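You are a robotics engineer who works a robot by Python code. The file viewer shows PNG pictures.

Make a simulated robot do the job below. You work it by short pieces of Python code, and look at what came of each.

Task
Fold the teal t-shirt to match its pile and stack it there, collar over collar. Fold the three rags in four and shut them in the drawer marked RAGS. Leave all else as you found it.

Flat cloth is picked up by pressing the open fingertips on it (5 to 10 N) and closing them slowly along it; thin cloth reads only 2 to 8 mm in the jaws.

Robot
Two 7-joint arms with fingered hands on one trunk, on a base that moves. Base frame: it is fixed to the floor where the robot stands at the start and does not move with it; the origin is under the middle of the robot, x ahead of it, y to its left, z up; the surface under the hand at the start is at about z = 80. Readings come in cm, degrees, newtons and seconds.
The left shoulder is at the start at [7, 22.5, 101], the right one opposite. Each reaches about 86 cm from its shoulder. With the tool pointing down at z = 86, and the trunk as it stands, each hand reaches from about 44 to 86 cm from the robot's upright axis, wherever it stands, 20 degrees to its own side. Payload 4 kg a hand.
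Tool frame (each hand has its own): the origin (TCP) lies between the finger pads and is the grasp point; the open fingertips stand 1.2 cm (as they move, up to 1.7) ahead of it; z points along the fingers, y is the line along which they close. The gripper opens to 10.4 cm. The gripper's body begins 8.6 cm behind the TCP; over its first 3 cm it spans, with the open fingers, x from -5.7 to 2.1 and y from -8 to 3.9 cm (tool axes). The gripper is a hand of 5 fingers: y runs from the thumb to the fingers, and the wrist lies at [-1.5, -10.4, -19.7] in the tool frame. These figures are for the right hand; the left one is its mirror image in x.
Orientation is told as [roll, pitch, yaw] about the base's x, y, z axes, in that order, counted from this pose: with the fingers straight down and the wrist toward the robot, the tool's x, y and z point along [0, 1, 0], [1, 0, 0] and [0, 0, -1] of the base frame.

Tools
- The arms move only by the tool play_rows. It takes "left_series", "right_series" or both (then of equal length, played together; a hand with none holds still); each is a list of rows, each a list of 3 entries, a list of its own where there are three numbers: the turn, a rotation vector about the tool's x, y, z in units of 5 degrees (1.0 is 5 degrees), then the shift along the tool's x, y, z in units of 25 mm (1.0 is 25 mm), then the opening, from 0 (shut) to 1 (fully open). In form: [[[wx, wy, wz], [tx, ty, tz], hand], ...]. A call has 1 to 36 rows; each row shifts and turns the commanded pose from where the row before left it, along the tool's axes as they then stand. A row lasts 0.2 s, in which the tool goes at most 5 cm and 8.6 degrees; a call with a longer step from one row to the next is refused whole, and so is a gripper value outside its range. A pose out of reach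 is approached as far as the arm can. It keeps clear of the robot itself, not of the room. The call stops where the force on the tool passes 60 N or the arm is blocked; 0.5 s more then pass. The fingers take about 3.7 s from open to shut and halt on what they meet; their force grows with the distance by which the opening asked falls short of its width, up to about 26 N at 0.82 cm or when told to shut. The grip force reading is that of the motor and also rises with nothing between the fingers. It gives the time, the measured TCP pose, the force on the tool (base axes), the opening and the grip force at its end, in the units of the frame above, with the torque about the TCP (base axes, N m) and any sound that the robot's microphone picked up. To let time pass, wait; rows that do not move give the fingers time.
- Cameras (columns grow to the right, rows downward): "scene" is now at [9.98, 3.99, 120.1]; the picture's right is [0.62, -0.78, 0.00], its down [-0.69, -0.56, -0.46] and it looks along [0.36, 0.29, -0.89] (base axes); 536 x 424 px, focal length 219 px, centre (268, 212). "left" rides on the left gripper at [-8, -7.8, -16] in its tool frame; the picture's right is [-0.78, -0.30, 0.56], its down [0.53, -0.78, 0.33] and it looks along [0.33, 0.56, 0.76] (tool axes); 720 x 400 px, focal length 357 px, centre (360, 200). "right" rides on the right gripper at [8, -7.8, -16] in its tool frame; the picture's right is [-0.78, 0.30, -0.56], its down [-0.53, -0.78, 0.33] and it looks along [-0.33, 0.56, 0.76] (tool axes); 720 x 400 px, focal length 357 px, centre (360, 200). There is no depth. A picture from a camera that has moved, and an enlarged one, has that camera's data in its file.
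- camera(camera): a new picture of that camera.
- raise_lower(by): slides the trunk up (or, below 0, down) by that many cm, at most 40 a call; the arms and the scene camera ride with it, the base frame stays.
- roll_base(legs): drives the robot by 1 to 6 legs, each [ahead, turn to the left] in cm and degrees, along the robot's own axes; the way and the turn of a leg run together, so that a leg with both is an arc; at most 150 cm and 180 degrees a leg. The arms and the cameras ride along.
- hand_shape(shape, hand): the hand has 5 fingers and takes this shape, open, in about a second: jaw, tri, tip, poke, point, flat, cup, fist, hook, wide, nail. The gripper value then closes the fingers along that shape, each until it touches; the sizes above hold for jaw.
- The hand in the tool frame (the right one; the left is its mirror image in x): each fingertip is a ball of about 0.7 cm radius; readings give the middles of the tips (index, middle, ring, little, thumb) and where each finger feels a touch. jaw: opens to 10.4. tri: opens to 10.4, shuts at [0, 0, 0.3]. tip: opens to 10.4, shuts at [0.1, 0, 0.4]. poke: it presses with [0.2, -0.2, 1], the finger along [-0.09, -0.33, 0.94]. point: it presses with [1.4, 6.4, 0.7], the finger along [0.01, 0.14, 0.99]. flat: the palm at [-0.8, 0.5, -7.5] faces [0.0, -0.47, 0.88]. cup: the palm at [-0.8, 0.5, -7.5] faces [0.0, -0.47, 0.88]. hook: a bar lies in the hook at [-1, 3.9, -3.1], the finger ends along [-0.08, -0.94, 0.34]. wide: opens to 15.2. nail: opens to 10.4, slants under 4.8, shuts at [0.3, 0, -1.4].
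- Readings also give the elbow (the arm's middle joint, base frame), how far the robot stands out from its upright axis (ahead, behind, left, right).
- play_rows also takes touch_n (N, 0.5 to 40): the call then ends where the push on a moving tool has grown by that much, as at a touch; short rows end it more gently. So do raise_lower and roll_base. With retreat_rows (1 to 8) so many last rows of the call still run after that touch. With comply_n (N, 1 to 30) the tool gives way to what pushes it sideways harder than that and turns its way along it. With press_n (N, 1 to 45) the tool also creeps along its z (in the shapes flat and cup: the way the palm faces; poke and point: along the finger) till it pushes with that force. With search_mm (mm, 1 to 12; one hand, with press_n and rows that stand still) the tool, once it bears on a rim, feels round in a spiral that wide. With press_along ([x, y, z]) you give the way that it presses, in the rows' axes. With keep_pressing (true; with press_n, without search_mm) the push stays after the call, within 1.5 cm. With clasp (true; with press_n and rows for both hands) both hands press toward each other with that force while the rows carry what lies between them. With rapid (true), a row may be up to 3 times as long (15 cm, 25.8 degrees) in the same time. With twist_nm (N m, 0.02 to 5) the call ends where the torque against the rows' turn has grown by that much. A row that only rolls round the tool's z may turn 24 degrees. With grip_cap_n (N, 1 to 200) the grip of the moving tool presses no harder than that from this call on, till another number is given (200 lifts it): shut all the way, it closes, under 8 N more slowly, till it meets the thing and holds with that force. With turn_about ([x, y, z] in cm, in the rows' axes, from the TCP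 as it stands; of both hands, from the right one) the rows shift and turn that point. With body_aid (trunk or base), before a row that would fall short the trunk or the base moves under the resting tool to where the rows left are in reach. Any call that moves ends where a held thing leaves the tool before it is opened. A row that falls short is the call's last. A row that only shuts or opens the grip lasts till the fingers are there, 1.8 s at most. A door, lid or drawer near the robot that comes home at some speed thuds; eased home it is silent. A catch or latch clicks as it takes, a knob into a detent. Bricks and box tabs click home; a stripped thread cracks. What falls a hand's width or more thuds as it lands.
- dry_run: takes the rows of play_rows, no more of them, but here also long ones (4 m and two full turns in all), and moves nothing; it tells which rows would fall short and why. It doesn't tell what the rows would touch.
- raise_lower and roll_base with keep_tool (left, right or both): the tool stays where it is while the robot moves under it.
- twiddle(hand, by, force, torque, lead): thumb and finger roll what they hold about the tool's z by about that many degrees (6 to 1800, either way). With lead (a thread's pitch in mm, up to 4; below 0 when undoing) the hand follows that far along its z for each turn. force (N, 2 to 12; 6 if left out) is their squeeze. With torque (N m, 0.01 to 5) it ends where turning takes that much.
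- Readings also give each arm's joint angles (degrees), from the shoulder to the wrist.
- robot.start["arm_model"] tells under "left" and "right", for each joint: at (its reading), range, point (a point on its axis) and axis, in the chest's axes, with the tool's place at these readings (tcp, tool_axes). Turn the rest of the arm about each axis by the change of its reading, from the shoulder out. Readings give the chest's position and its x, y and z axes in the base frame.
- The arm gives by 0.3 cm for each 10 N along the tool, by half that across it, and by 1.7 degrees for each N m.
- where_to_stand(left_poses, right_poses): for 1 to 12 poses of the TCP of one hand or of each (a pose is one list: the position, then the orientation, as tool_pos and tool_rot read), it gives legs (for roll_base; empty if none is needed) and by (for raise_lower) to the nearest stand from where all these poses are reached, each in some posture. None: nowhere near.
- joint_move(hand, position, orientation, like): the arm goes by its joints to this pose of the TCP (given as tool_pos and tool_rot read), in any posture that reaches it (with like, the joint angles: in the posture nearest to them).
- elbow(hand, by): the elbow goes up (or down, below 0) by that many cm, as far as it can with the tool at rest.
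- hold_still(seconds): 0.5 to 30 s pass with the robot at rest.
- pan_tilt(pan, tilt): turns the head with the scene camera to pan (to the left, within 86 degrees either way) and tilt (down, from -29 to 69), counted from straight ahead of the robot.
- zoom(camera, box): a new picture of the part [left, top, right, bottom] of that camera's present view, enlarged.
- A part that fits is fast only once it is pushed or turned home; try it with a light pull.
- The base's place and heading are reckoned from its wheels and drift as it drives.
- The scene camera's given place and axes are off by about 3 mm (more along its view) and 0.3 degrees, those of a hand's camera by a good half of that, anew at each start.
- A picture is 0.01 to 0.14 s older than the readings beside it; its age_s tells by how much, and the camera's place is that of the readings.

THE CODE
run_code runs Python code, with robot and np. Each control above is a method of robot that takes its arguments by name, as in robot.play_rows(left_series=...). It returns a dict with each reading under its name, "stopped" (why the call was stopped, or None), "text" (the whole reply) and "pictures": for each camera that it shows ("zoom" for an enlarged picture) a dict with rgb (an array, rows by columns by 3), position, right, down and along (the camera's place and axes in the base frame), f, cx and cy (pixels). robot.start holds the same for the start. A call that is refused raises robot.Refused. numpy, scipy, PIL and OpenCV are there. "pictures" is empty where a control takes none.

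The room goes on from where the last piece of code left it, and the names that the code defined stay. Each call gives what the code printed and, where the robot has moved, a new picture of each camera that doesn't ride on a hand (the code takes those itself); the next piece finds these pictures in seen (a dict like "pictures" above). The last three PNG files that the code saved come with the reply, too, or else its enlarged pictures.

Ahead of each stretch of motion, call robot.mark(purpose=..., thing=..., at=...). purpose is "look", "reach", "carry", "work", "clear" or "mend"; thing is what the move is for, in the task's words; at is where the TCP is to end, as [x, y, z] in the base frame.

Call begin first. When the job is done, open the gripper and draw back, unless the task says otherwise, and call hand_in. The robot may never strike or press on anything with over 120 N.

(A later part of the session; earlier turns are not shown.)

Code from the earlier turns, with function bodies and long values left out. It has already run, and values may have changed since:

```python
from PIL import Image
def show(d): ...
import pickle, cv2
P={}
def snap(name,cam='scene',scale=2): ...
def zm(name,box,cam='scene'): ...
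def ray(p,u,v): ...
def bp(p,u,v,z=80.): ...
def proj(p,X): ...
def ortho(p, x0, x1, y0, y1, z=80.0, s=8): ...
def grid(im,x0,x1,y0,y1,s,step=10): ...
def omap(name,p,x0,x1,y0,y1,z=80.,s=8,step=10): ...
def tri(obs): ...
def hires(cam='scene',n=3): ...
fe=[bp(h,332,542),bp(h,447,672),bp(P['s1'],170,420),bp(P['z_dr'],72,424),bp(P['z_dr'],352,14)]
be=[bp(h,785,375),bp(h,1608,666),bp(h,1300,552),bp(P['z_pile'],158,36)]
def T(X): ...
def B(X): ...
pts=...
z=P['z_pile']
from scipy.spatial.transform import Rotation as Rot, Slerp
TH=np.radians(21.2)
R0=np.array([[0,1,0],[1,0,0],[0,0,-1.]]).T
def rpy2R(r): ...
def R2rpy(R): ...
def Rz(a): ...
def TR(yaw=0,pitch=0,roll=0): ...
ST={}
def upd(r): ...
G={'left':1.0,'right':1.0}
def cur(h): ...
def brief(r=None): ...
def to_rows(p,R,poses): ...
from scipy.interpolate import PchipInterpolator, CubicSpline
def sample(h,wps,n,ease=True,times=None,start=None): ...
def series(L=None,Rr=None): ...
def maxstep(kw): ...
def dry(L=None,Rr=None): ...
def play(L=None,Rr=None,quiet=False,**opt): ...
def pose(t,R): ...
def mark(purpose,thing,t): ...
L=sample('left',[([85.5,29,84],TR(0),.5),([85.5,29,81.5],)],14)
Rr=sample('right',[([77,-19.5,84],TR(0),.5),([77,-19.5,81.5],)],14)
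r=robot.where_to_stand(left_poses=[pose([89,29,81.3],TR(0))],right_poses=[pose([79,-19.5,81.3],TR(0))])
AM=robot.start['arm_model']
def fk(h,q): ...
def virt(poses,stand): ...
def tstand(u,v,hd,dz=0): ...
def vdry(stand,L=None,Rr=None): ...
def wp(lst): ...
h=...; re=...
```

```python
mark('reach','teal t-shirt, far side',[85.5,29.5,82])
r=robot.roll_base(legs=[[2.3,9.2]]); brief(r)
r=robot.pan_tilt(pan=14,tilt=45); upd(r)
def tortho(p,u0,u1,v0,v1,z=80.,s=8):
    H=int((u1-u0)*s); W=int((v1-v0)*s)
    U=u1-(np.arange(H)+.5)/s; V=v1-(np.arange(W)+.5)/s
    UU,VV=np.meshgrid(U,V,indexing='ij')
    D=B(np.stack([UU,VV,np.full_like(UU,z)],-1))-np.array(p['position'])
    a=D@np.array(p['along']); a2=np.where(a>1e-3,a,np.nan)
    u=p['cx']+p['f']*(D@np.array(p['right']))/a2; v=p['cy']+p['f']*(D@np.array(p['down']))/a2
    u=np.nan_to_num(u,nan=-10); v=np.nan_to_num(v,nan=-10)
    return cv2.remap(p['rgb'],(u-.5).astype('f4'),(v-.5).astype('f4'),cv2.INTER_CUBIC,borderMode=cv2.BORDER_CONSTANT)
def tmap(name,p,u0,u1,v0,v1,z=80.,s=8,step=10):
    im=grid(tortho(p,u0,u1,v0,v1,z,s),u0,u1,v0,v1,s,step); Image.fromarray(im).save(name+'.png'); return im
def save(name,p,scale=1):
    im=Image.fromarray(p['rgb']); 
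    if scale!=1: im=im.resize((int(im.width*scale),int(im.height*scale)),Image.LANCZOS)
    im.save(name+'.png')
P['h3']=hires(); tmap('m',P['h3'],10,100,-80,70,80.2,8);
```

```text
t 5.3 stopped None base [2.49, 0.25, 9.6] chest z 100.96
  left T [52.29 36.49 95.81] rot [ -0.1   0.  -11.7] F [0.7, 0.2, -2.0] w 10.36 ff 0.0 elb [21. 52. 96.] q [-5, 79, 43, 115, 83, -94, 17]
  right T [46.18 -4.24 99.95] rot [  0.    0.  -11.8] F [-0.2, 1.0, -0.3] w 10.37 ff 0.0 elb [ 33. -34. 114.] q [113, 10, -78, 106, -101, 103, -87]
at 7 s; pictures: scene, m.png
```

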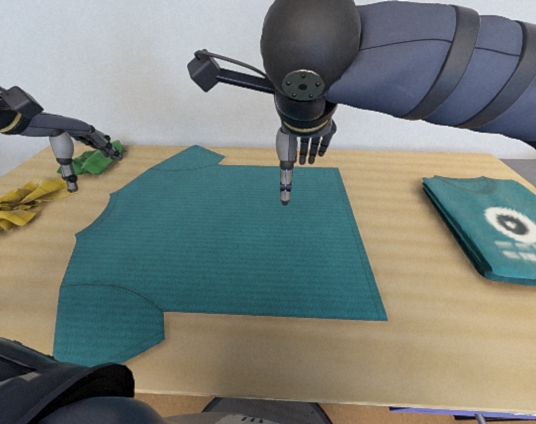

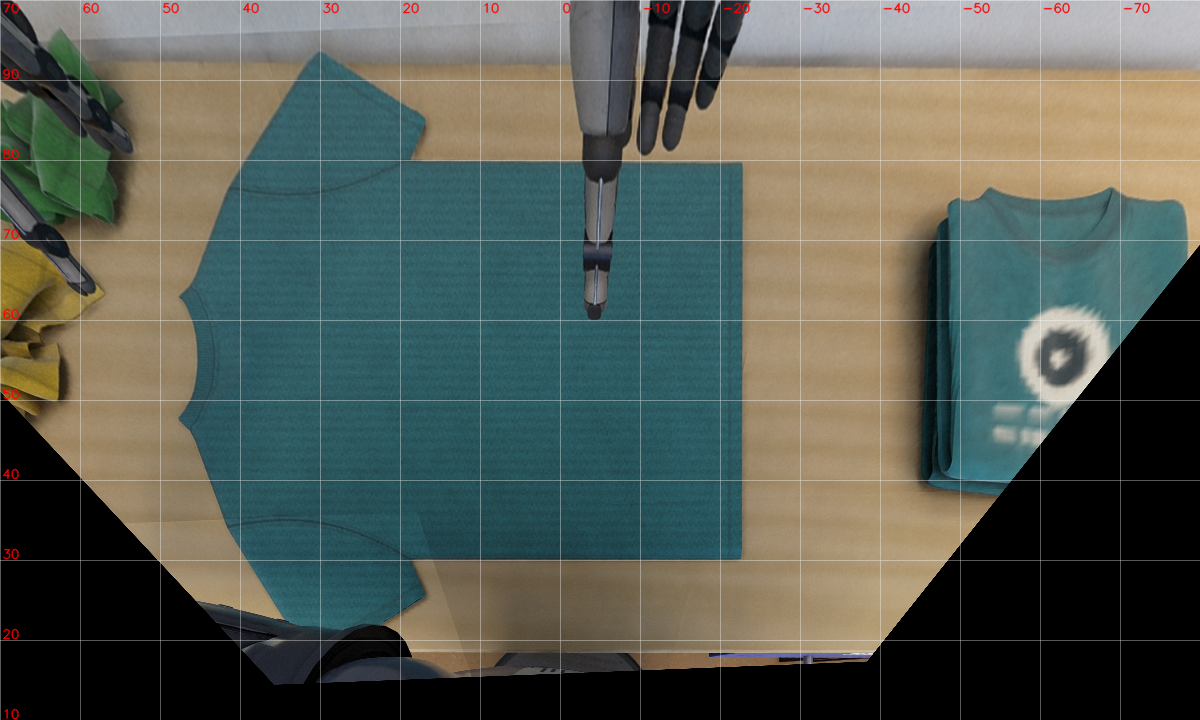

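```python
L=sample('left',[([78,31,88],TR(0),.45),([86.3,30,83.3],)],14)
Rr=sample('right',[([70,-18,89],TR(0),.4),([76.2,-20.3,83.3],)],14)
dry(L,Rr)
mark('reach','teal t-shirt, far sleeve and far hem corner',[86.3,30,81.5])
r=play(L,Rr)
print(ST['left_fingertips'],ST['right_fingertips'])
def hands(name,scale=1.0):
    a=robot.camera(camera='left')['pictures']['left']; b=robot.camera(camera='right')['pictures']['right']
    P[name+'L']=a; P[name+'R']=b
    im=Image.fromarray(np.hstack([a['rgb'],b['rgb']])); im.save(name+'.png')
hands('a1')
```

```text
{'left_series': (np.float64(3.35), np.float64(1.41)), 'right_series': (np.float64(3.55), np.float64(1.38))} left hand would fall short: row 13, 14 (row 13: joint 1, 2 at its end (1 is at the shoulder); short by 2.0 cm and 0.0 degrees; another posture of the arm reaches the last pose; with body_aid the robot looks for a place from which the rows are in reach)
left fingertips at the last pose, as now bent (base frame): [[75.2, 60.7, 83.0], [74.7, 62.3, 82.9], [74.2, 63.9, 83.3], [73.4, 65.2, 85.2], [64.1, 57.0, 83.1]]
right fingertips at the last pose, as now bent (base frame): [[83.6, 11.3, 83.0], [84.3, 9.8, 82.9], [84.9, 8.2, 83.3], [85.3, 6.7, 85.2], [72.9, 6.5, 83.1]]
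t 10.2 stopped None base [2.49, 0.25, 9.6] chest z 100.95
  left T [84.05 30.08 84.7 ] rot [ 0.   0.  -0.2] F [-1.0, -0.2, -1.5] w 4.57 ff 0.1 elb [ 43.  32. 110.] q [-67, 147, 26, 42, 140, -39, 3]
  right T [ 75.79 -20.22  83.7 ] rot [ 0.  0. -0.] F [-0.3, 1.2, -0.2] w 4.12 ff 0.2 elb [ 36. -33. 102.] q [92, 7, -90, 43, -106, 59, -151]
  > left hand out of reach, approached as far as the arm can: row 13 (row 13: joint 1, 2 at its end (1 is at the shoulder); short by 2.0 cm and 0.0 degrees)
  > left joints allow a turn about the tool's z of: [0.0, -10.0]
  > right joints allow a turn about the tool's z of: [40.0, -10.0]
[[-0.62, 3.04, 0.41], [1.11, 3.05, 0.38], [2.71, 3.16, -0.05], [4.32, 3.28, -1.24], [0.05, -3.12, 0.36]] [[0.56, 2.89, 0.4], [-1.15, 2.82, 0.38], [-2.73, 2.98, -0.01], [-4.25, 2.99, -1.13], [0.06, -2.82, 0.33]]
at 10 s; pictures: scene, a1.png
```

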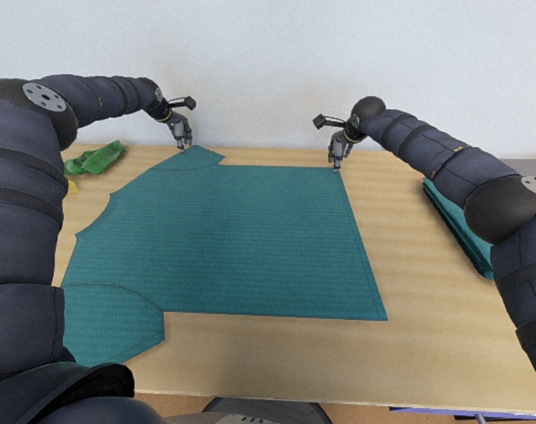

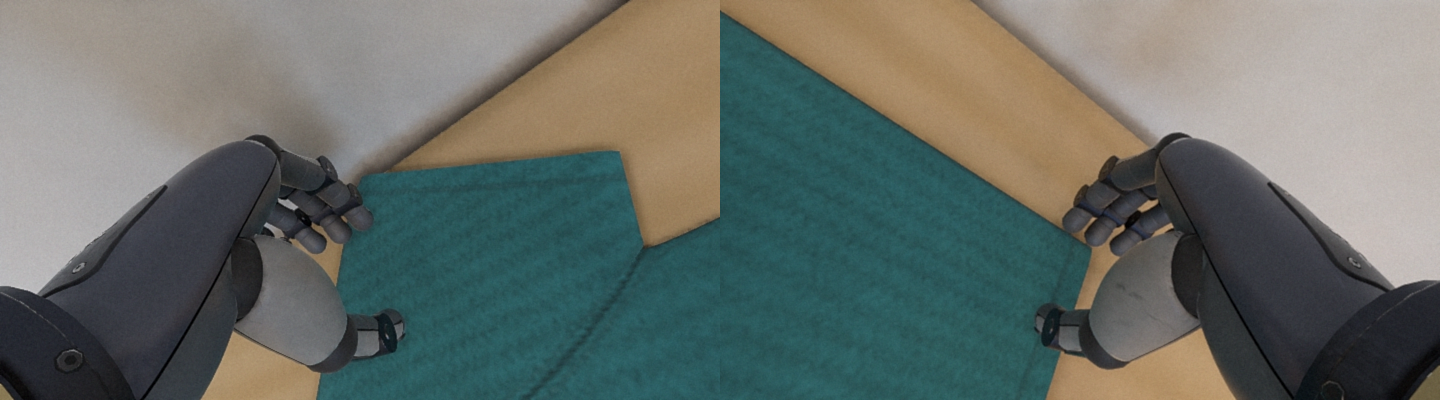

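```python
b=ST['robot x, y, heading']; bt=T([b[0],b[1],0]); print(bt)
for dh in (0,-3,-5):
    s=tstand(bt[0],bt[1],b[2]-21.2+dh)
    for h,vv,us in(('left',30,np.arange(80,90,.5)),('right',-20.3,np.arange(72,82,.5))):
        ps=wp([([us[0],vv,83],TR(0))]+[([u,vv,81.0],TR(0)) for u in us])
        txt=vdry(s,L=ps) if h=='left' else vdry(s,Rr=ps)
        m=re.search(r'row (\d+)',txt)
        print(dh,h,'first short at u=',us[int(m.group(1))-2] if m else None,txt[txt.find('('):][:90])
aL,aR=P['a1L'],P['a1R']
for nm,p,u,v in[('low tip',aL,620,152),('pit',aL,645,247),('top tip',aL,364,175),('hem',aR,1092-720,247)]:
    print(nm,T(bp(p,u,v,80.2)))
h3=P['h3']
def o2(t,p=h3,z=80.2): return (p,*proj(p,B([t[0],t[1],z])))
X,e=tri([(aR,372,247),o2([79.7,-22.7])]); print(T(X),e)
X,e=tri([(aL,645,247),o2([79.9,18.7])]); print(T(X),e)
```

```text
[ 2.41 -0.67  0.  ]
0 left first short at u= 83.5 (row 9: joint 1, 2 at its end (1 is at the shoulder); short by 0.4 cm and 0.0 degrees; no 
0 right first short at u= 79.5 (row 17: joint 7 at its end (1 is at the shoulder); short by 0.5 cm and 0.0 degrees; no cl
-3 left first short at u= 85.0 (row 12: joint 1, 2 at its end (1 is at the shoulder); short by 0.3 cm and 0.0 degrees; no
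-3 right first short at u= 78.5 (row 15: joint 7 at its end (1 is at the shoulder); short by 0.5 cm and 0.0 degrees; no cl
-5 left first short at u= 86.0 (row 14: joint 1, 2, 5 at its end (1 is at the shoulder); short by 0.4 cm and 0.0 degrees;
-5 right first short at u= 77.5 (row 13: joint 7 at its end (1 is at the shoulder); short by 0.6 cm and 0.0 degrees; no cl
low tip [84.4  16.57 80.2 ]
pit [79.84 18.6  80.2 ]
top tip [93.06 30.03 80.2 ]
hem [ 79.37 -22.96  80.2 ]
[ 79.06 -22.58  80.68] [array([-1.5, -0.4]), array([ 0.9, -0.4])]
[79.81 18.65 80.28] [array([-0.4,  0.6]), array([ 0.2, -0.1])]
at 10 s; pictures: scene
```

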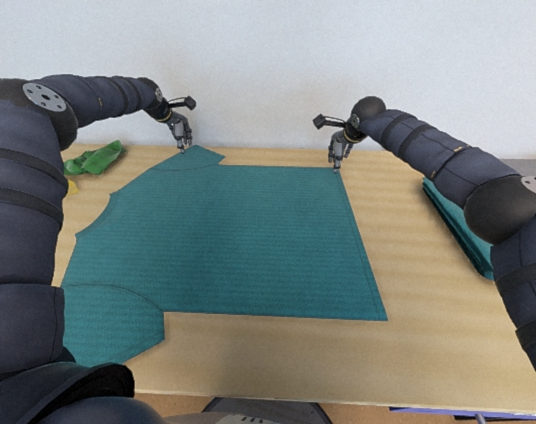

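```python
def ok(L=None,Rr=None,verbose=True):
    kw=series(L,Rr); r=robot.dry_run(**kw); bad=[l for l in r['text'].split('\n') if 'fall short' in l]
    ms=maxstep(kw)
    if any(a>5 or b>8.6 for a,b in ms.values()): bad.append('step '+str(ms))
    if bad and verbose: print('NOT OK',bad)
    return not bad
def go(L=None,Rr=None,**opt):
    if not ok(L,Rr): raise RuntimeError('dry run failed')
    return play(L,Rr,**opt)
def still(h,n,g=None):
    p,R=cur(h); return [(p,R,G[h] if g is None else g)]*n
def closing(h,n,keep=-1,pre=0,post=2,g1=0.):
    """close in n rows; keep=-1 thumb stands still, +1 fingers stand still, 0 symmetric"""
    p,R=cur(h); g0=G[h]; w=ST[h+'_gripper_width']; out=[(p,R,g0)]*pre
    for i in range(1,n+1):
        f=i/n; out.append((p+R[:,1]*keep*f*w/2,R,g0+(g1-g0)*f))
    return out+[out[-1]]*post
mark('reach','teal t-shirt, far sleeve and far hem corner',[82.6,31,81.2])
r=go(sample('left',[([82.6,31,81.9],TR(0))],4),sample('right',[([75.9,-20.4,81.9],TR(0))],4))
r=play(still('left',5),still('right',5),press_n=7)
print(r['text'])
```

```text
t 11.5 stopped None base [2.49, 0.26, 9.6] chest z 100.97
  left T [82.64 31.06 81.84] rot [-0.1 -0.3  0.2] F [-1.8, 0.2, -0.9] w 4.57 ff 0.0 elb [ 42.  33. 110.] q [-66, 143, 26, 50, 134, -34, 8]
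  right T [ 75.91 -20.33  81.93] rot [ 0.  0. -0.] F [-0.7, 1.7, 0.8] w 4.12 ff 0.1 elb [ 36. -33. 101.] q [91, 7, -90, 43, -106, 57, -151]
  > left joints allow a turn about the tool's z of: [0.0, -20.0]
  > right joints allow a turn about the tool's z of: [40.0, -10.0]
t 13.0 stopped None base [2.49, 0.26, 9.6] chest z 100.98
  left T [82.65 31.07 81.37] rot [-0.1 -0.7  0.2] F [-1.4, 1.2, 5.9] w 4.77 ff 0.1 elb [ 42.  33. 110.] q [-67, 143, 26, 49, 134, -33, 8]
  right T [ 75.82 -20.3   81.28] rot [ 0.   0.  -0.1] F [0.4, 2.1, 7.5] w 4.23 ff 0.1 elb [ 36. -33. 101.] q [90, 6, -90, 42, -107, 56, -151]
  > left_mean force: [-1.79, 0.98, 3.67]
  > right_mean force: [0.1, 1.67, 3.58]
  > left joints allow a turn about the tool's z of: [0.0, -20.0]
  > right joints allow a turn about the tool's z of: [40.0, -10.0]
t: 13.0
left_tool_pos: [65.82, 58.86, 81.37]
left_tool_rot: [-0.1, -0.7, 21.4]
left_force: [-1.4, 1.2, 5.9]
left_mean force: [-1.79, 0.98, 3.67]
left_moment: [-0.04, -0.24, 0.01]
left_gripper_width: 4.77
left_finger_force: 0.1
left_shape: jaw
left_fingertips: [[-0.62, 3.04, 0.41], [1.04, 3.0, 0.37], [2.71, 3.16, -0.05], [4.32, 3.28, -1.24], [-0.01, -3.25, 0.11]]
left_joint angles: [-66.7, 143.0, 26.2, 49.4, 133.9, -32.7, 7.8]
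left_elbow: [27.5, 46.5, 110.0]
right_tool_pos: [78.03, 8.49, 81.28]
right_tool_rot: [0.0, 0.0, 21.1]
right_force: [0.4, 2.1, 7.5]
right_mean force: [0.1, 1.67, 3.58]
right_moment: [-0.38, 0.4, -0.15]
right_gripper_width: 4.23
right_finger_force: 0.1
right_shape: jaw
right_fingertips: [[0.54, 2.72, 0.36], [-1.15, 2.82, 0.38], [-2.73, 2.98, -0.01], [-4.25, 2.99, -1.13], [0.06, -2.82, 0.33]]
right_joint angles: [90.1, 6.4, -90.5, 42.2, -106.6, 56.4, -150.8]
right_elbow: [45.7, -17.2, 101.0]
left joints allow a turn about the tool's z of: [0.0, -20.0]
right joints allow a turn about the tool's z of: [40.0, -10.0]
trunk travel left (down, up): [-50.5, 43.5]
robot x, y, heading: [2.49, 0.26, 9.6]
stands out: [83.0, 27.0, 54.0, 31.0]
chest position: [2.1, 0.12, 100.98]
chest axes: [[0.9867, 0.1626, 0.0017], [-0.1626, 0.9867, 0.0004], [-0.0016, -0.0006, 1.0]]
head pan, tilt: [14.1, 45.0]
at 13 s; pictures: scene
```

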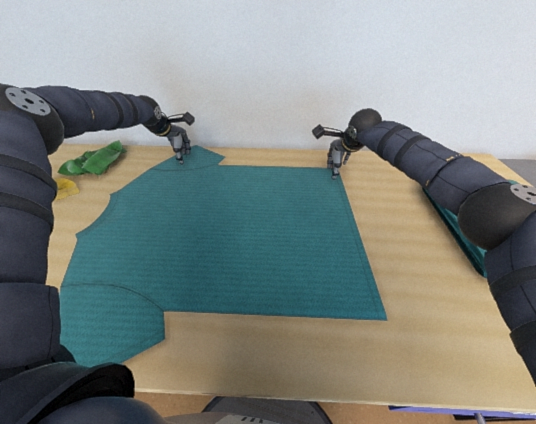

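```python
r=play(closing('left',12,-1),closing('right',12,-1),press_n=7)
print(ST['left_fingertips'],ST['right_fingertips'])
hands('a2')
zm('zl',[150,120,240,190]); zm('zr',[295,125,385,195]);
```

```text
t 16.5 stopped None base [2.49, 0.26, 9.6] chest z 101.01
  left T [80.36 30.98 81.43] rot [-0.1 -0.9  0.1] F [2.3, 0.7, 7.9] w 0.0 ff 24.6 elb [ 41.  34. 113.] q [-60, 142, 19, 60, 133, -28, 12]
  right T [ 73.77 -20.31  81.22] rot [ 0.1 -0.6 -0. ] F [1.3, 2.9, 8.5] w 0.81 ff 26.4 elb [ 35. -36. 101.] q [91, 12, -92, 54, -110, 57, -144]
  > left_mean force: [2.49, 1.35, 8.81]
  > right_mean force: [1.53, 2.89, 8.19]
  > left joints allow a turn about the tool's z of: [20.0, -40.0]
  > right joints allow a turn about the tool's z of: [60.0, -10.0]
[[-0.61, 0.6, 0.49], [1.21, 0.24, 0.36], [2.74, -0.09, -0.07], [4.28, 0.06, -1.21], [-0.01, -0.33, 0.38]] [[0.58, 1.27, 0.38], [-1.14, 1.06, 0.28], [-2.69, 0.67, 0.02], [-4.25, 0.87, -1.17], [0.08, -0.2, 0.03]]
at 17 s; pictures: scene, a2.png, zl.png, zr.png
```

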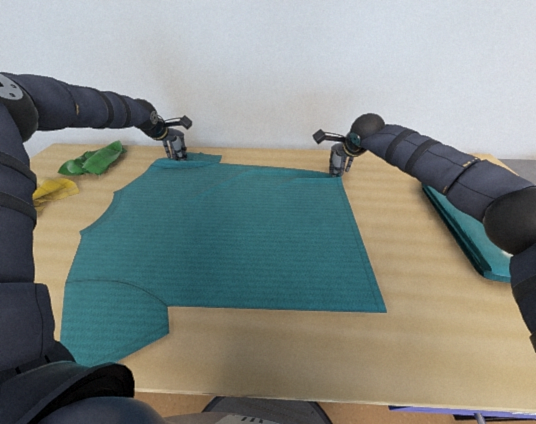

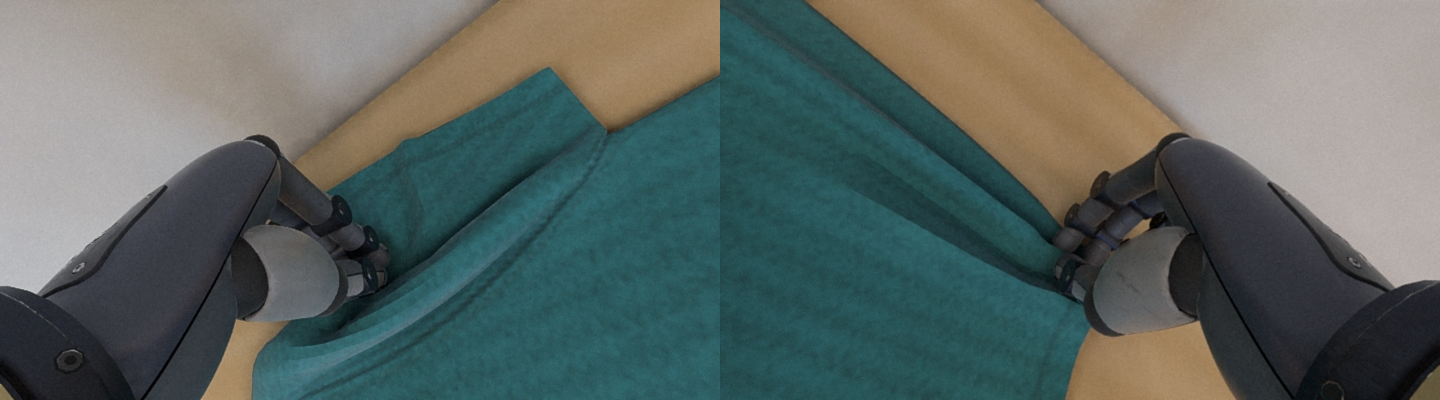

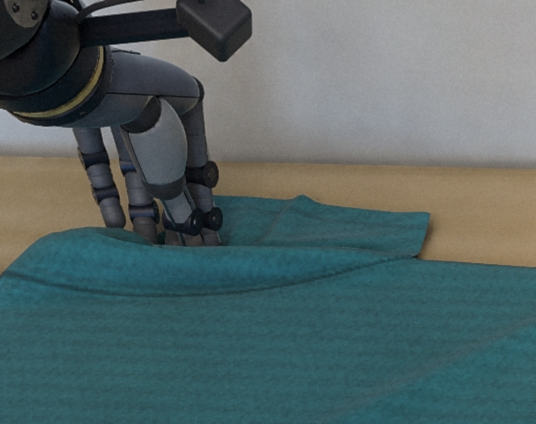

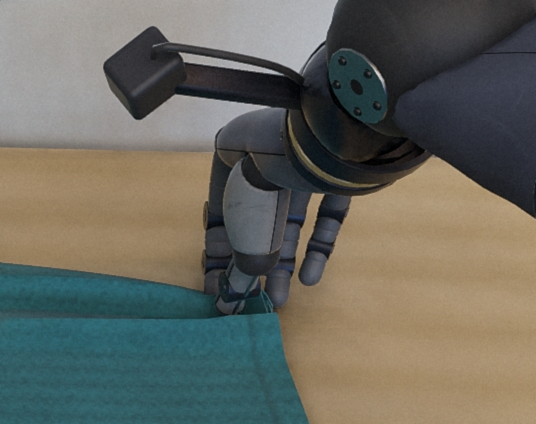

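```python
P['h4']=hires(); tmap('m',P['h4'],10,100,-50,70,80.2,10);
zm('zl',[330,200,450,320],'left'); zm('zr',[290,215,410,325],'right');
```

```text
at 17 s; pictures: m.png, zl.png, zr.png
```

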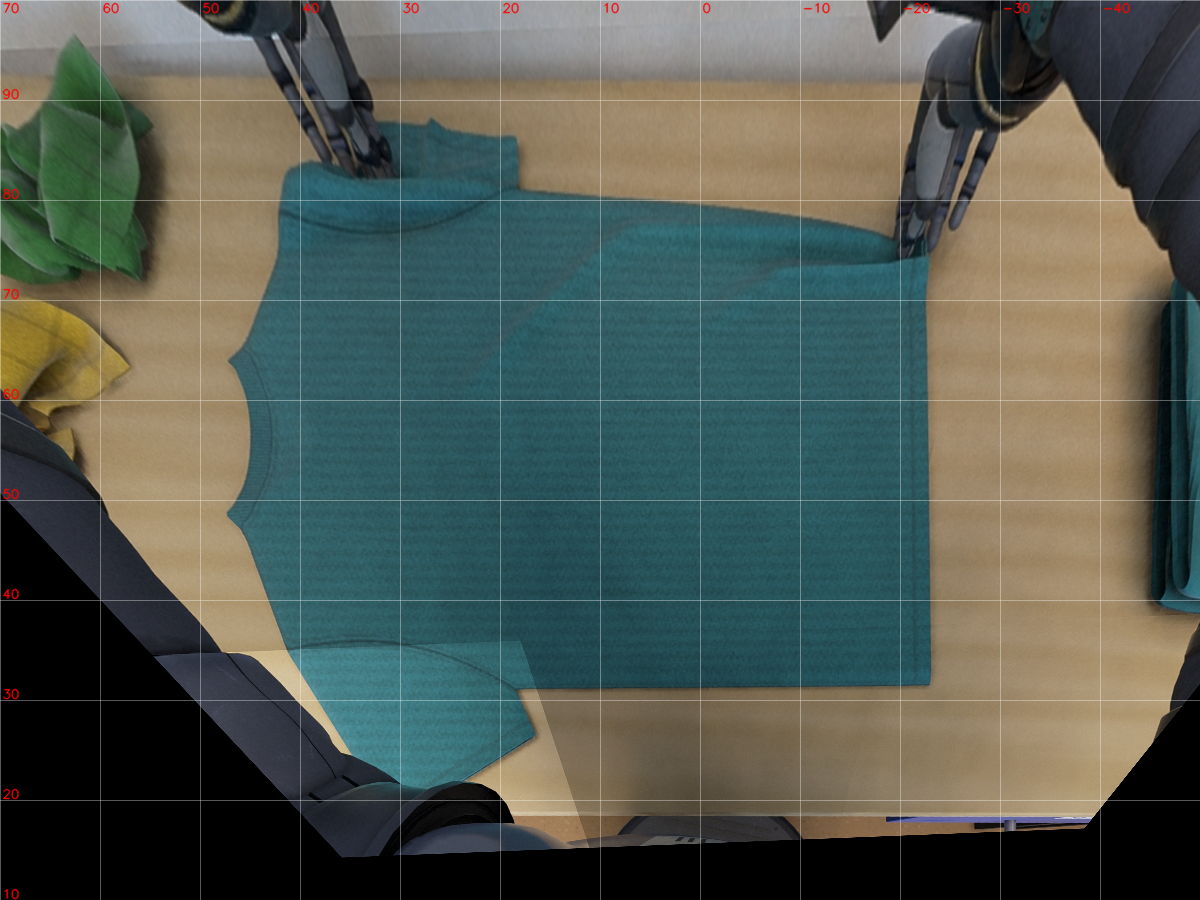

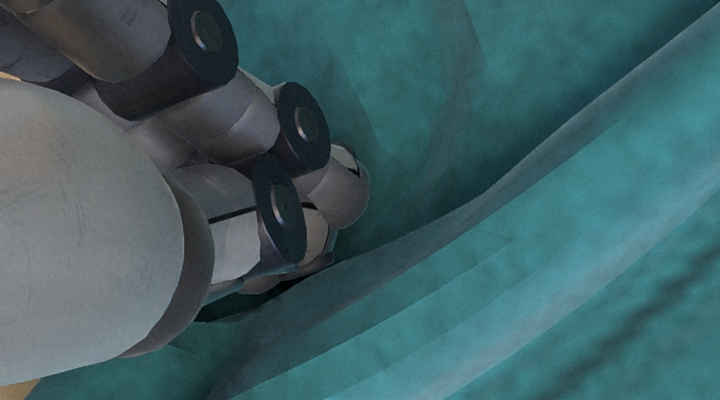

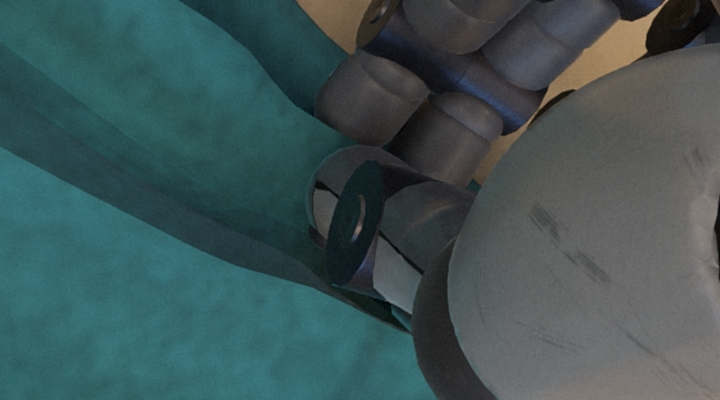

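```python
mark('work','teal t-shirt, fold far side',[55,31,83])
r=go(sample('left',[([80.0,31,85.0],TR(0))],4),sample('right',[([73.2,-20.3,84.5],TR(0))],4))
print(ST['left_fingertips'],ST['right_fingertips'])
hands('a3')
zm('zl',[150,120,240,190]); zm('zr',[295,125,385,195]);
```

```text
t 18.7 stopped None base [2.49, 0.26, 9.6] chest z 100.94
  left T [79.91 31.13 84.29] rot [-0.1  0.8  0.2] F [-1.8, 0.4, -1.8] w 0.0 ff 8.4 elb [ 40.  35. 114.] q [-57, 141, 22, 59, 130, -34, 13]
  right T [ 73.22 -20.33  83.91] rot [ 0.   0.7 -0. ] F [-0.1, 1.7, -0.3] w 0.39 ff 26.0 elb [ 35. -36. 103.] q [93, 12, -91, 55, -107, 61, -145]
  > left joints allow a turn about the tool's z of: [30.0, -50.0]
  > right joints allow a turn about the tool's z of: [60.0, -10.0]
[[-0.83, 0.59, 0.54], [1.01, 0.23, 0.53], [2.66, 0.13, 0.0], [4.25, 0.33, -1.21], [0.04, 0.08, 0.22]] [[0.85, 0.91, 0.34], [-1.21, 1.15, 0.4], [-2.68, 0.59, 0.01], [-4.19, 0.78, -1.15], [0.01, -0.02, 0.05]]
at 19 s; pictures: scene, a3.png, zl.png, zr.png
```

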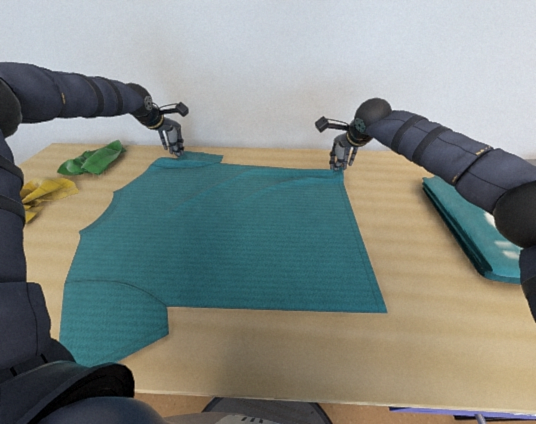

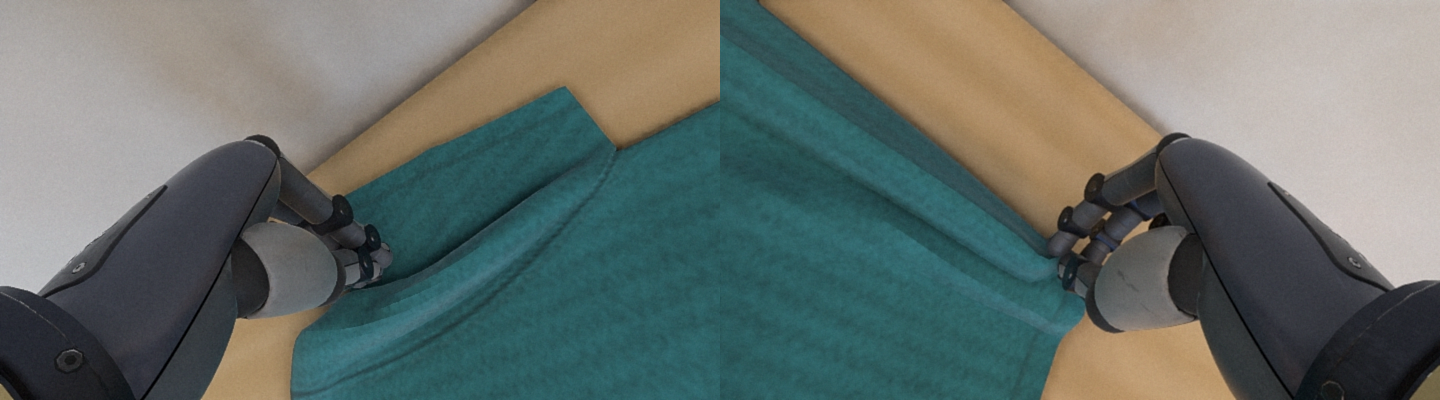

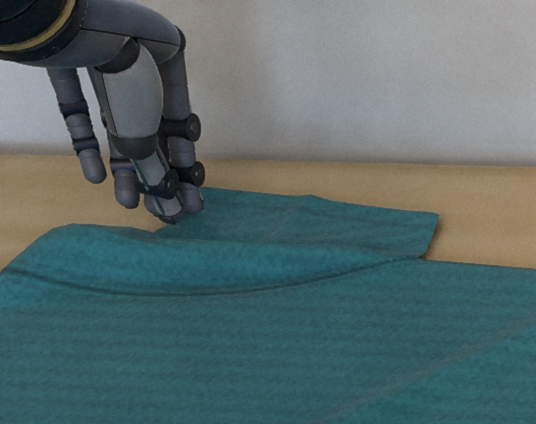

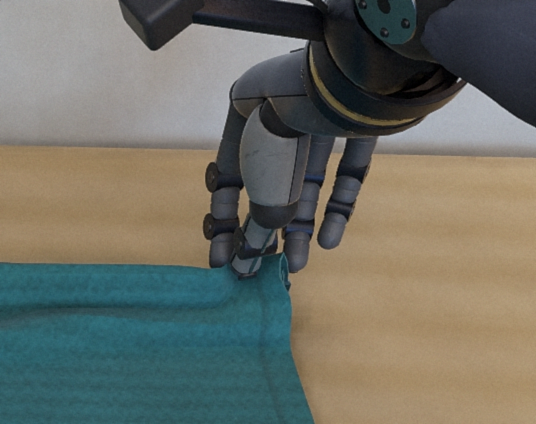

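```python
mark('mend','teal t-shirt, far sleeve',[82.8,29.5,81.3])
r=go(sample('left',[([82.3,29.7,84.3],TR(0),.38),([82.8,29.3,81.9],TR(0),.38)],11))
r=play(still('left',5),None,press_n=8,keep_pressing=True)
print(ST['left_fingertips'])
p=zm('z1',[270,160,510,360],'left')
r=play(closing('left',5,0,post=0,g1=.2),None,press_n=8,keep_pressing=True)
print(ST['left_fingertips'])
p=zm('z2',[270,160,510,360],'left')
zm('zl',[150,120,240,190]);
```

```text
t 21.7 stopped None base [2.49, 0.26, 9.6] chest z 100.95
  left T [82.82 29.23 81.87] rot [ 0.4 -0.1 -0.3] F [-1.2, 0.3, 0.1] w 3.82 ff 0.0 elb [ 43.  33. 110.] q [-66, 144, 27, 50, 131, -34, 11]
  right T [ 73.22 -20.32  83.92] rot [-0.1  0.8  0. ] F [0.1, 1.5, 0.9] w 0.39 ff 25.4 elb [ 35. -36. 103.] q [93, 12, -91, 54, -107, 61, -145]
  > left joints allow a turn about the tool's z of: [0.0, -20.0]
t 22.9 stopped None base [2.49, 0.26, 9.6] chest z 100.95
  left T [82.85 29.25 81.4 ] rot [ 0.3 -0.5 -0.2] F [-1.7, 0.7, 6.8] w 3.88 ff 0.0 elb [ 43.  33. 110.] q [-67, 144, 27, 50, 131, -33, 11]
  right T [ 73.11 -20.34  83.99] rot [ 0.   0.7 -0. ] F [0.0, 0.7, 0.5] w 0.39 ff 25.8 elb [ 35. -36. 103.] q [93, 12, -91, 54, -107, 61, -145]
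  > left_mean force: [-1.37, 0.18, 3.89]
  > left_still pressing with: 8
  > right_mean force: [0.03, 1.22, 0.74]
  > left joints allow a turn about the tool's z of: [0.0, -10.0]
[[-0.61, 2.63, 0.44], [1.05, 2.7, 0.46], [2.71, 2.64, 0.01], [4.18, 2.87, -1.26], [-0.03, -2.75, 0.33]]
t 24.6 stopped None base [2.49, 0.26, 9.6] chest z 100.95
  left T [82.94 29.17 81.26] rot [ 0.1 -0.8 -0.2] F [-0.2, 0.9, 8.0] w 1.68 ff 2.5 elb [ 43.  33. 110.] q [-67, 144, 27, 50, 131, -33, 11]
  right T [ 73.12 -20.36  84.  ] rot [ 0.   0.7 -0. ] F [0.2, 1.3, 0.7] w 0.39 ff 26.0 elb [ 35. -36. 103.] q [93, 12, -91, 54, -107, 61, -145]
  > left_mean force: [-0.34, 0.89, 6.64]
  > left_still pressing with: 8
  > right_mean force: [0.17, 1.2, 0.62]
  > left joints allow a turn about the tool's z of: [0.0, -10.0]
[[-0.5, 1.24, 0.29], [1.12, 1.52, 0.31], [2.69, 1.2, 0.01], [4.31, 1.43, -1.17], [-0.09, -0.85, 0.1]]
at 25 s; pictures: scene, z1.png, z2.png, zl.png
```

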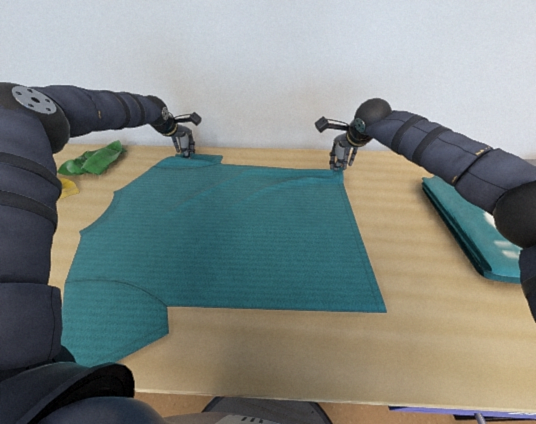

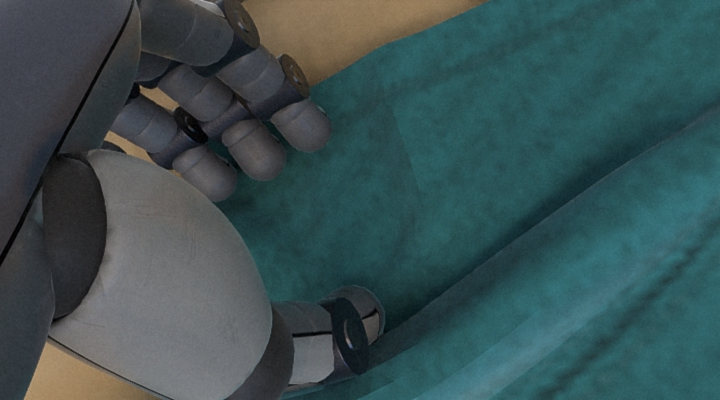

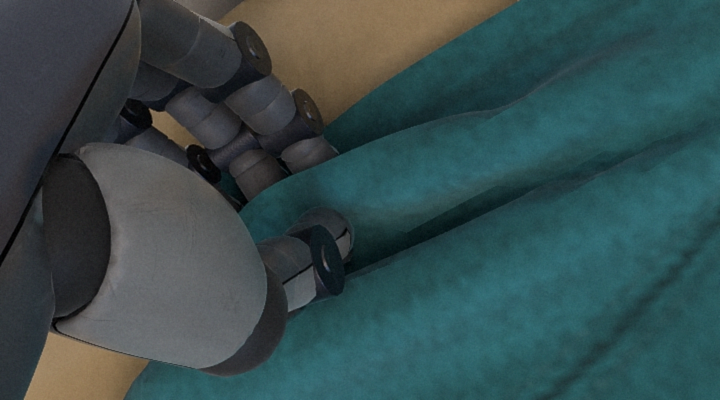

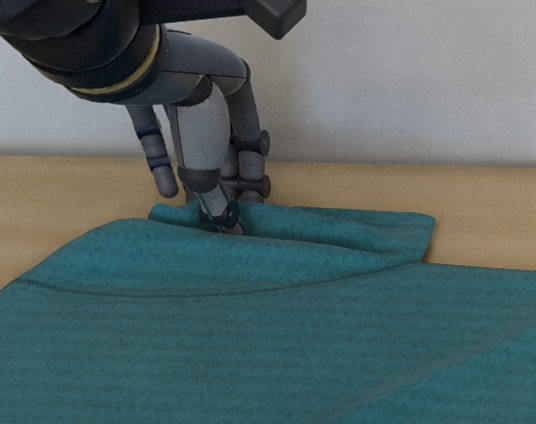

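```python
r=play(closing('left',3,0,post=2,g1=0),None,press_n=8)
print(ST['left_fingertips'])
p=zm('z2',[270,160,510,360],'left')
```

```text
t 27.0 stopped None base [2.49, 0.26, 9.6] chest z 100.97
  left T [82.91 29.27 81.27] rot [ 0.1 -0.9 -0.2] F [0.5, 1.9, 6.4] w 0.74 ff 25.7 elb [ 43.  32. 110.] q [-66, 146, 23, 50, 137, -31, 9]
  right T [ 73.09 -20.34  84.02] rot [ 0.   0.7 -0. ] F [-0.7, 1.7, -0.6] w 0.39 ff 25.8 elb [ 35. -36. 103.] q [93, 12, -91, 54, -107, 61, -145]
  > left_mean force: [-0.26, 1.26, 7.46]
  > right_mean force: [-0.81, 2.01, -0.18]
  > left joints allow a turn about the tool's z of: [0.0, -10.0]
[[-0.77, 1.04, 0.33], [1.12, 0.92, 0.32], [2.74, 0.66, 0.05], [4.34, 1.05, -1.13], [-0.03, -0.29, 0.0]]
at 27 s; pictures: scene, z2.png
```

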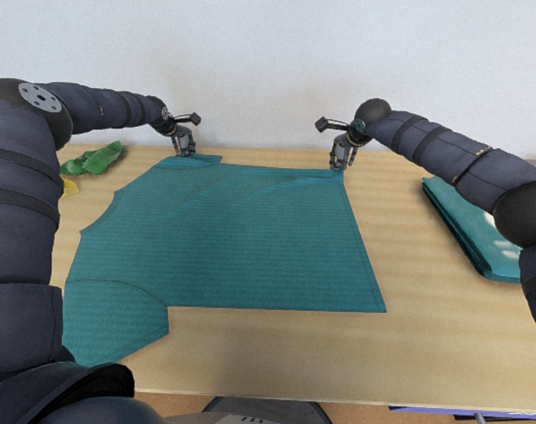

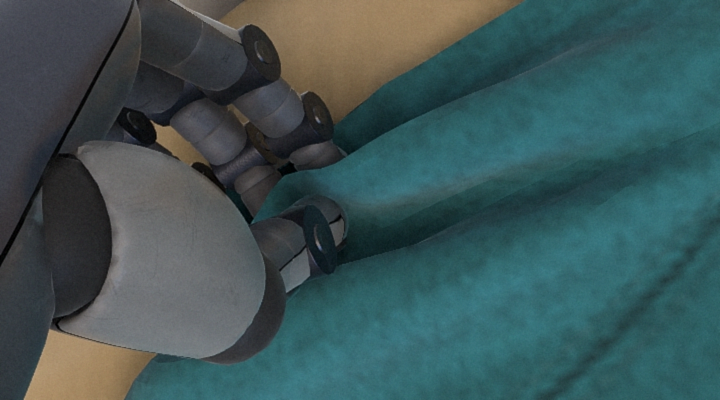

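```python
def arc(h,uc,u1,z1,hmax,v1,n,R1,g=None,ease=True):
    p,R=cur(h); t=T(p); wps=[]
    sl=Slerp([0,1],Rot.from_matrix([R,R1]))
    K=8
    for i in range(1,K+1):
        f=i/K; a=np.pi*f
        u=uc+(t[0]-uc)*np.cos(a) if f<=.5 else uc-(u1-uc)*np.cos(a)
        zb=t[2] if f<=.5 else z1
        wps.append(([u,t[1]+(v1-t[1])*f,zb+(hmax-zb)*np.sin(a)],sl(f).as_matrix(),g))
    return sample(h,wps,n,ease=ease,times=np.arange(1,K+1))
mark('work','teal t-shirt, fold far side',[56,29.3,84])
L=arc('left',70,56.5,85,94.5,29.3,20,TR(0,30)); Rr=arc('right',70,65.5,84,86.8,-20.4,20,TR(0,30))
r=go(L,Rr)
P['h5']=hires(); tmap('m',P['h5'],10,100,-50,70,80.5,10); hands('a4')
```

```text
t 31.4 stopped None base [2.49, 0.26, 9.6] chest z 100.93
  left T [56.47 29.16 84.57] rot [  0.2 -29.2  -0. ] F [-0.1, 0.3, 1.1] w 0.14 ff 26.2 elb [ 18.  52. 109.] q [25, 106, -43, 138, 9, -47, 99]
  right T [ 65.61 -20.3   83.95] rot [ -0. -30.  -0.] F [-1.0, 2.1, 0.7] w 0.38 ff 26.0 elb [ 28. -47.  99.] q [86, 35, -94, 104, -161, 58, -98]
  > left joints allow a turn about the tool's z of: [330.0, -70.0]
  > right joints allow a turn about the tool's z of: [340.0, -60.0]
at 32 s; pictures: scene, m.png, a4.png
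```

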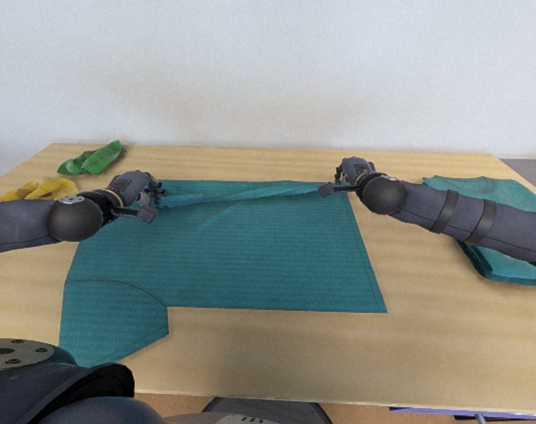

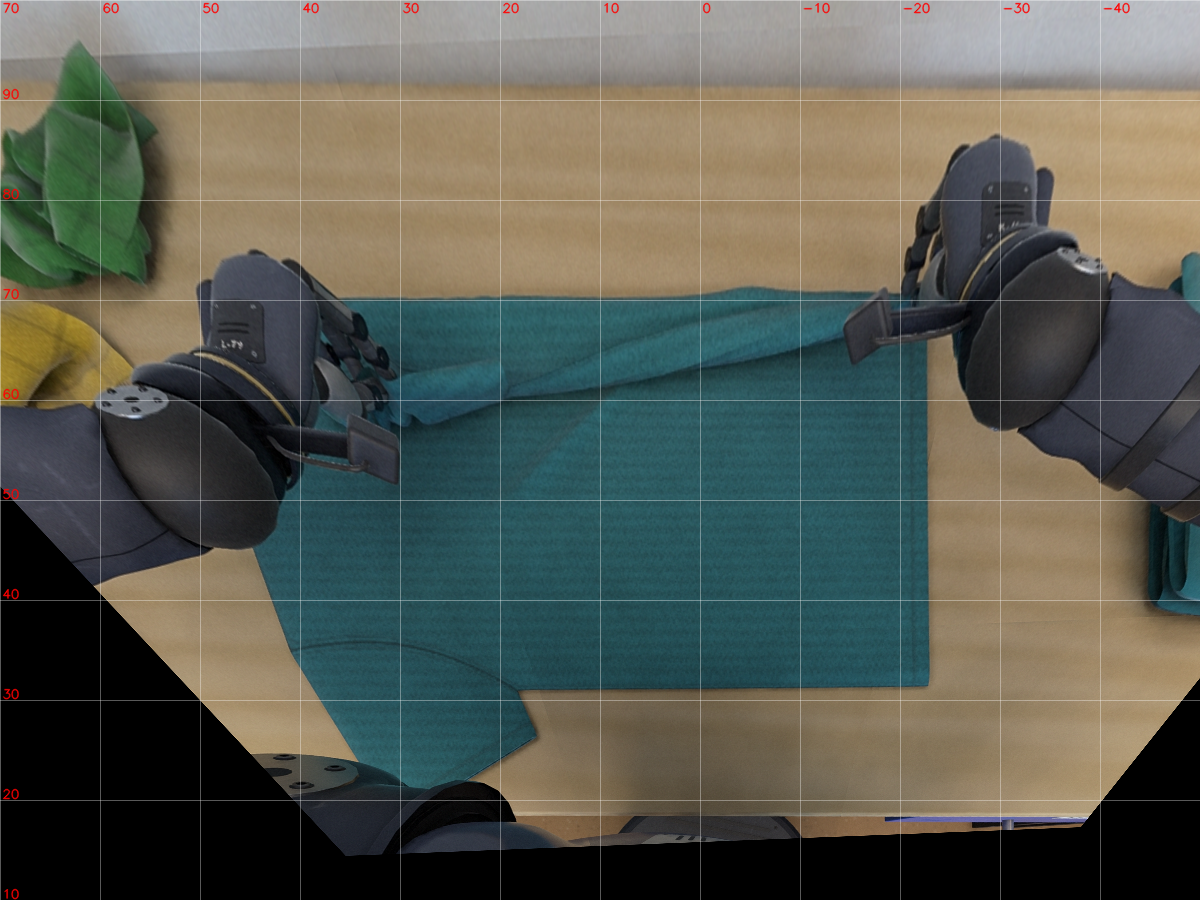

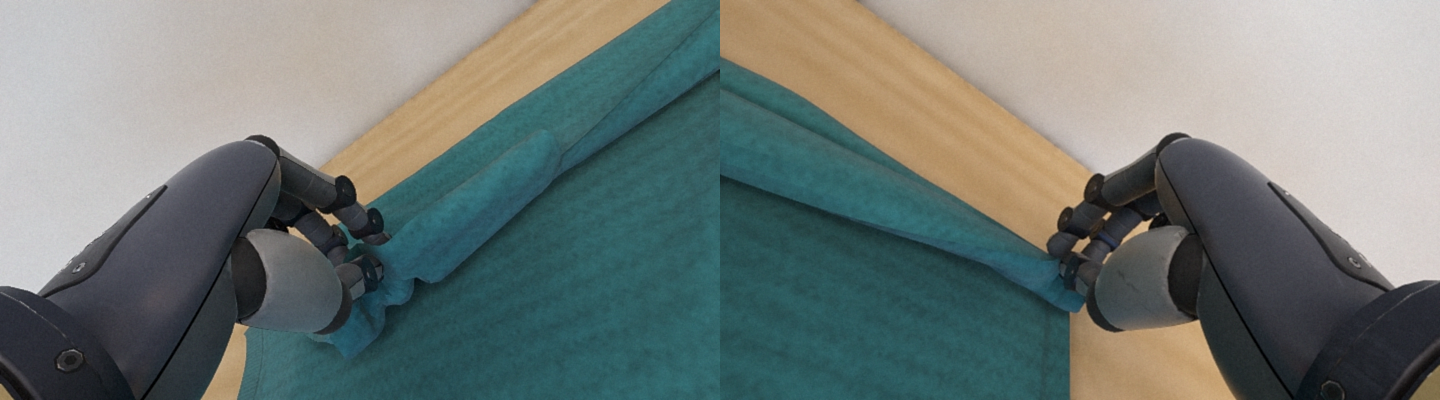

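```python
zm('z1',[290,60,650,380],'left'); zm('z2',[0,50,400,340],'right'); zm('z3',[120,150,280,240]);
```

```text
at 32 s; pictures: z1.png, z2.png, z3.png
```

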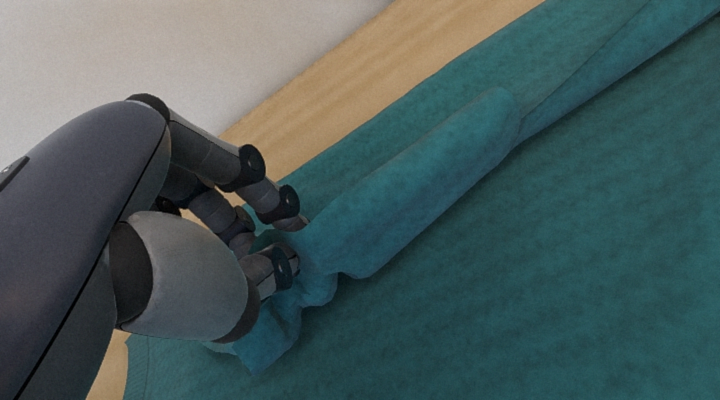

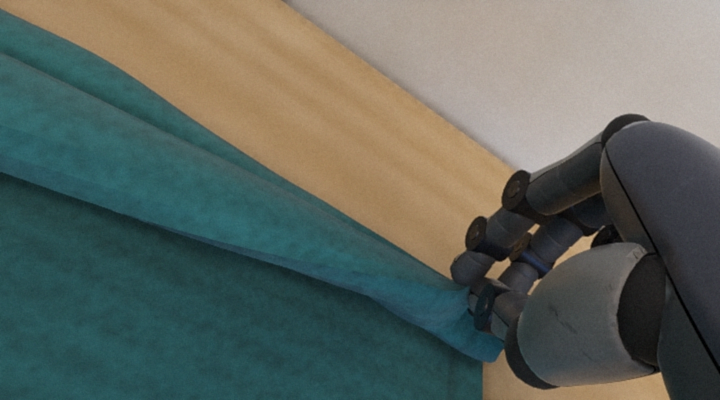

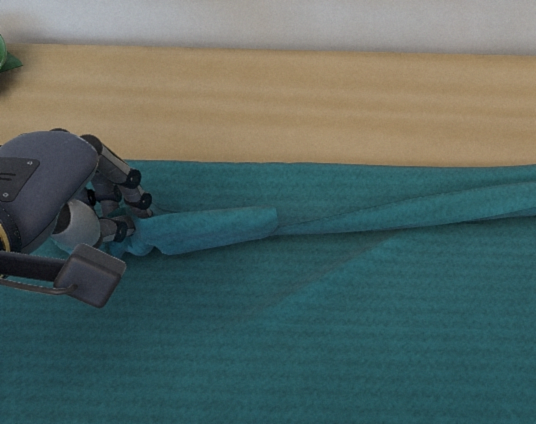

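```python
r=go(sample('left',[([53.3,29.3,83.2],TR(0,35))],5),sample('right',[([64.3,-20.5,83.0],TR(0,35))],5))
P['h5']=hires(); tmap('m',P['h5'],10,100,-50,70,80.8,10); hands('a4')
```

```text
NOT OK ['right hand would fall short: row 3, 4 (row 3: joint 5 at its end (1 is at the shoulder); short by 0.4 cm and 1.0 degrees; another posture of the arm reaches the last pose; with body_aid the robot looks for a place from which the rows are in reach)']
Traceback (most recent call last):
  File "code21", line 2, in <module>
    r=go(sample('left',[([53.3,29.3,83.2],TR(0,35))],5),sample('right',[([64.3,-20.5,83.0],TR(0,35))],5))
  File "code13", line 9, in go
    if not ok(L,Rr): raise RuntimeError('dry run failed')
                     ^^^^^^^^^^^^^^^^^^^^^^^^^^^^^^^^^^^^
RuntimeError: dry run failed
at 32 s; pictures: scene
```

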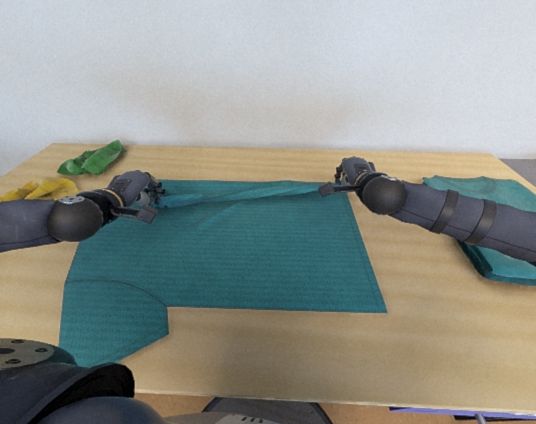

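```python
r=go(sample('left',[([53.3,29.3,83.2],TR(0,30))],5),sample('right',[([64.3,-20.5,83.0],TR(0,27))],5))
P['h5']=hires(); tmap('m',P['h5'],10,100,-50,70,80.8,10); hands('a4')
```

```text
t 32.9 stopped None base [2.49, 0.26, 9.6] chest z 100.93
  left T [53.28 29.32 83.18] rot [ -0.3 -30.2   0.4] F [0.4, 0.6, -2.2] w 0.14 ff 25.8 elb [ 17.  52. 110.] q [28, 110, -54, 143, -3, -49, 109]
  right T [ 64.32 -20.5   82.96] rot [ -0.  -27.2  -0. ] F [-0.7, 2.3, 1.3] w 0.38 ff 26.1 elb [ 28. -47.  99.] q [87, 36, -95, 105, -158, 59, -99]
  > left joints allow a turn about the tool's z of: [300.0, 0.0]
  > right joints allow a turn about the tool's z of: [340.0, -50.0]
at 33 s; pictures: scene, m.png, a4.png
```

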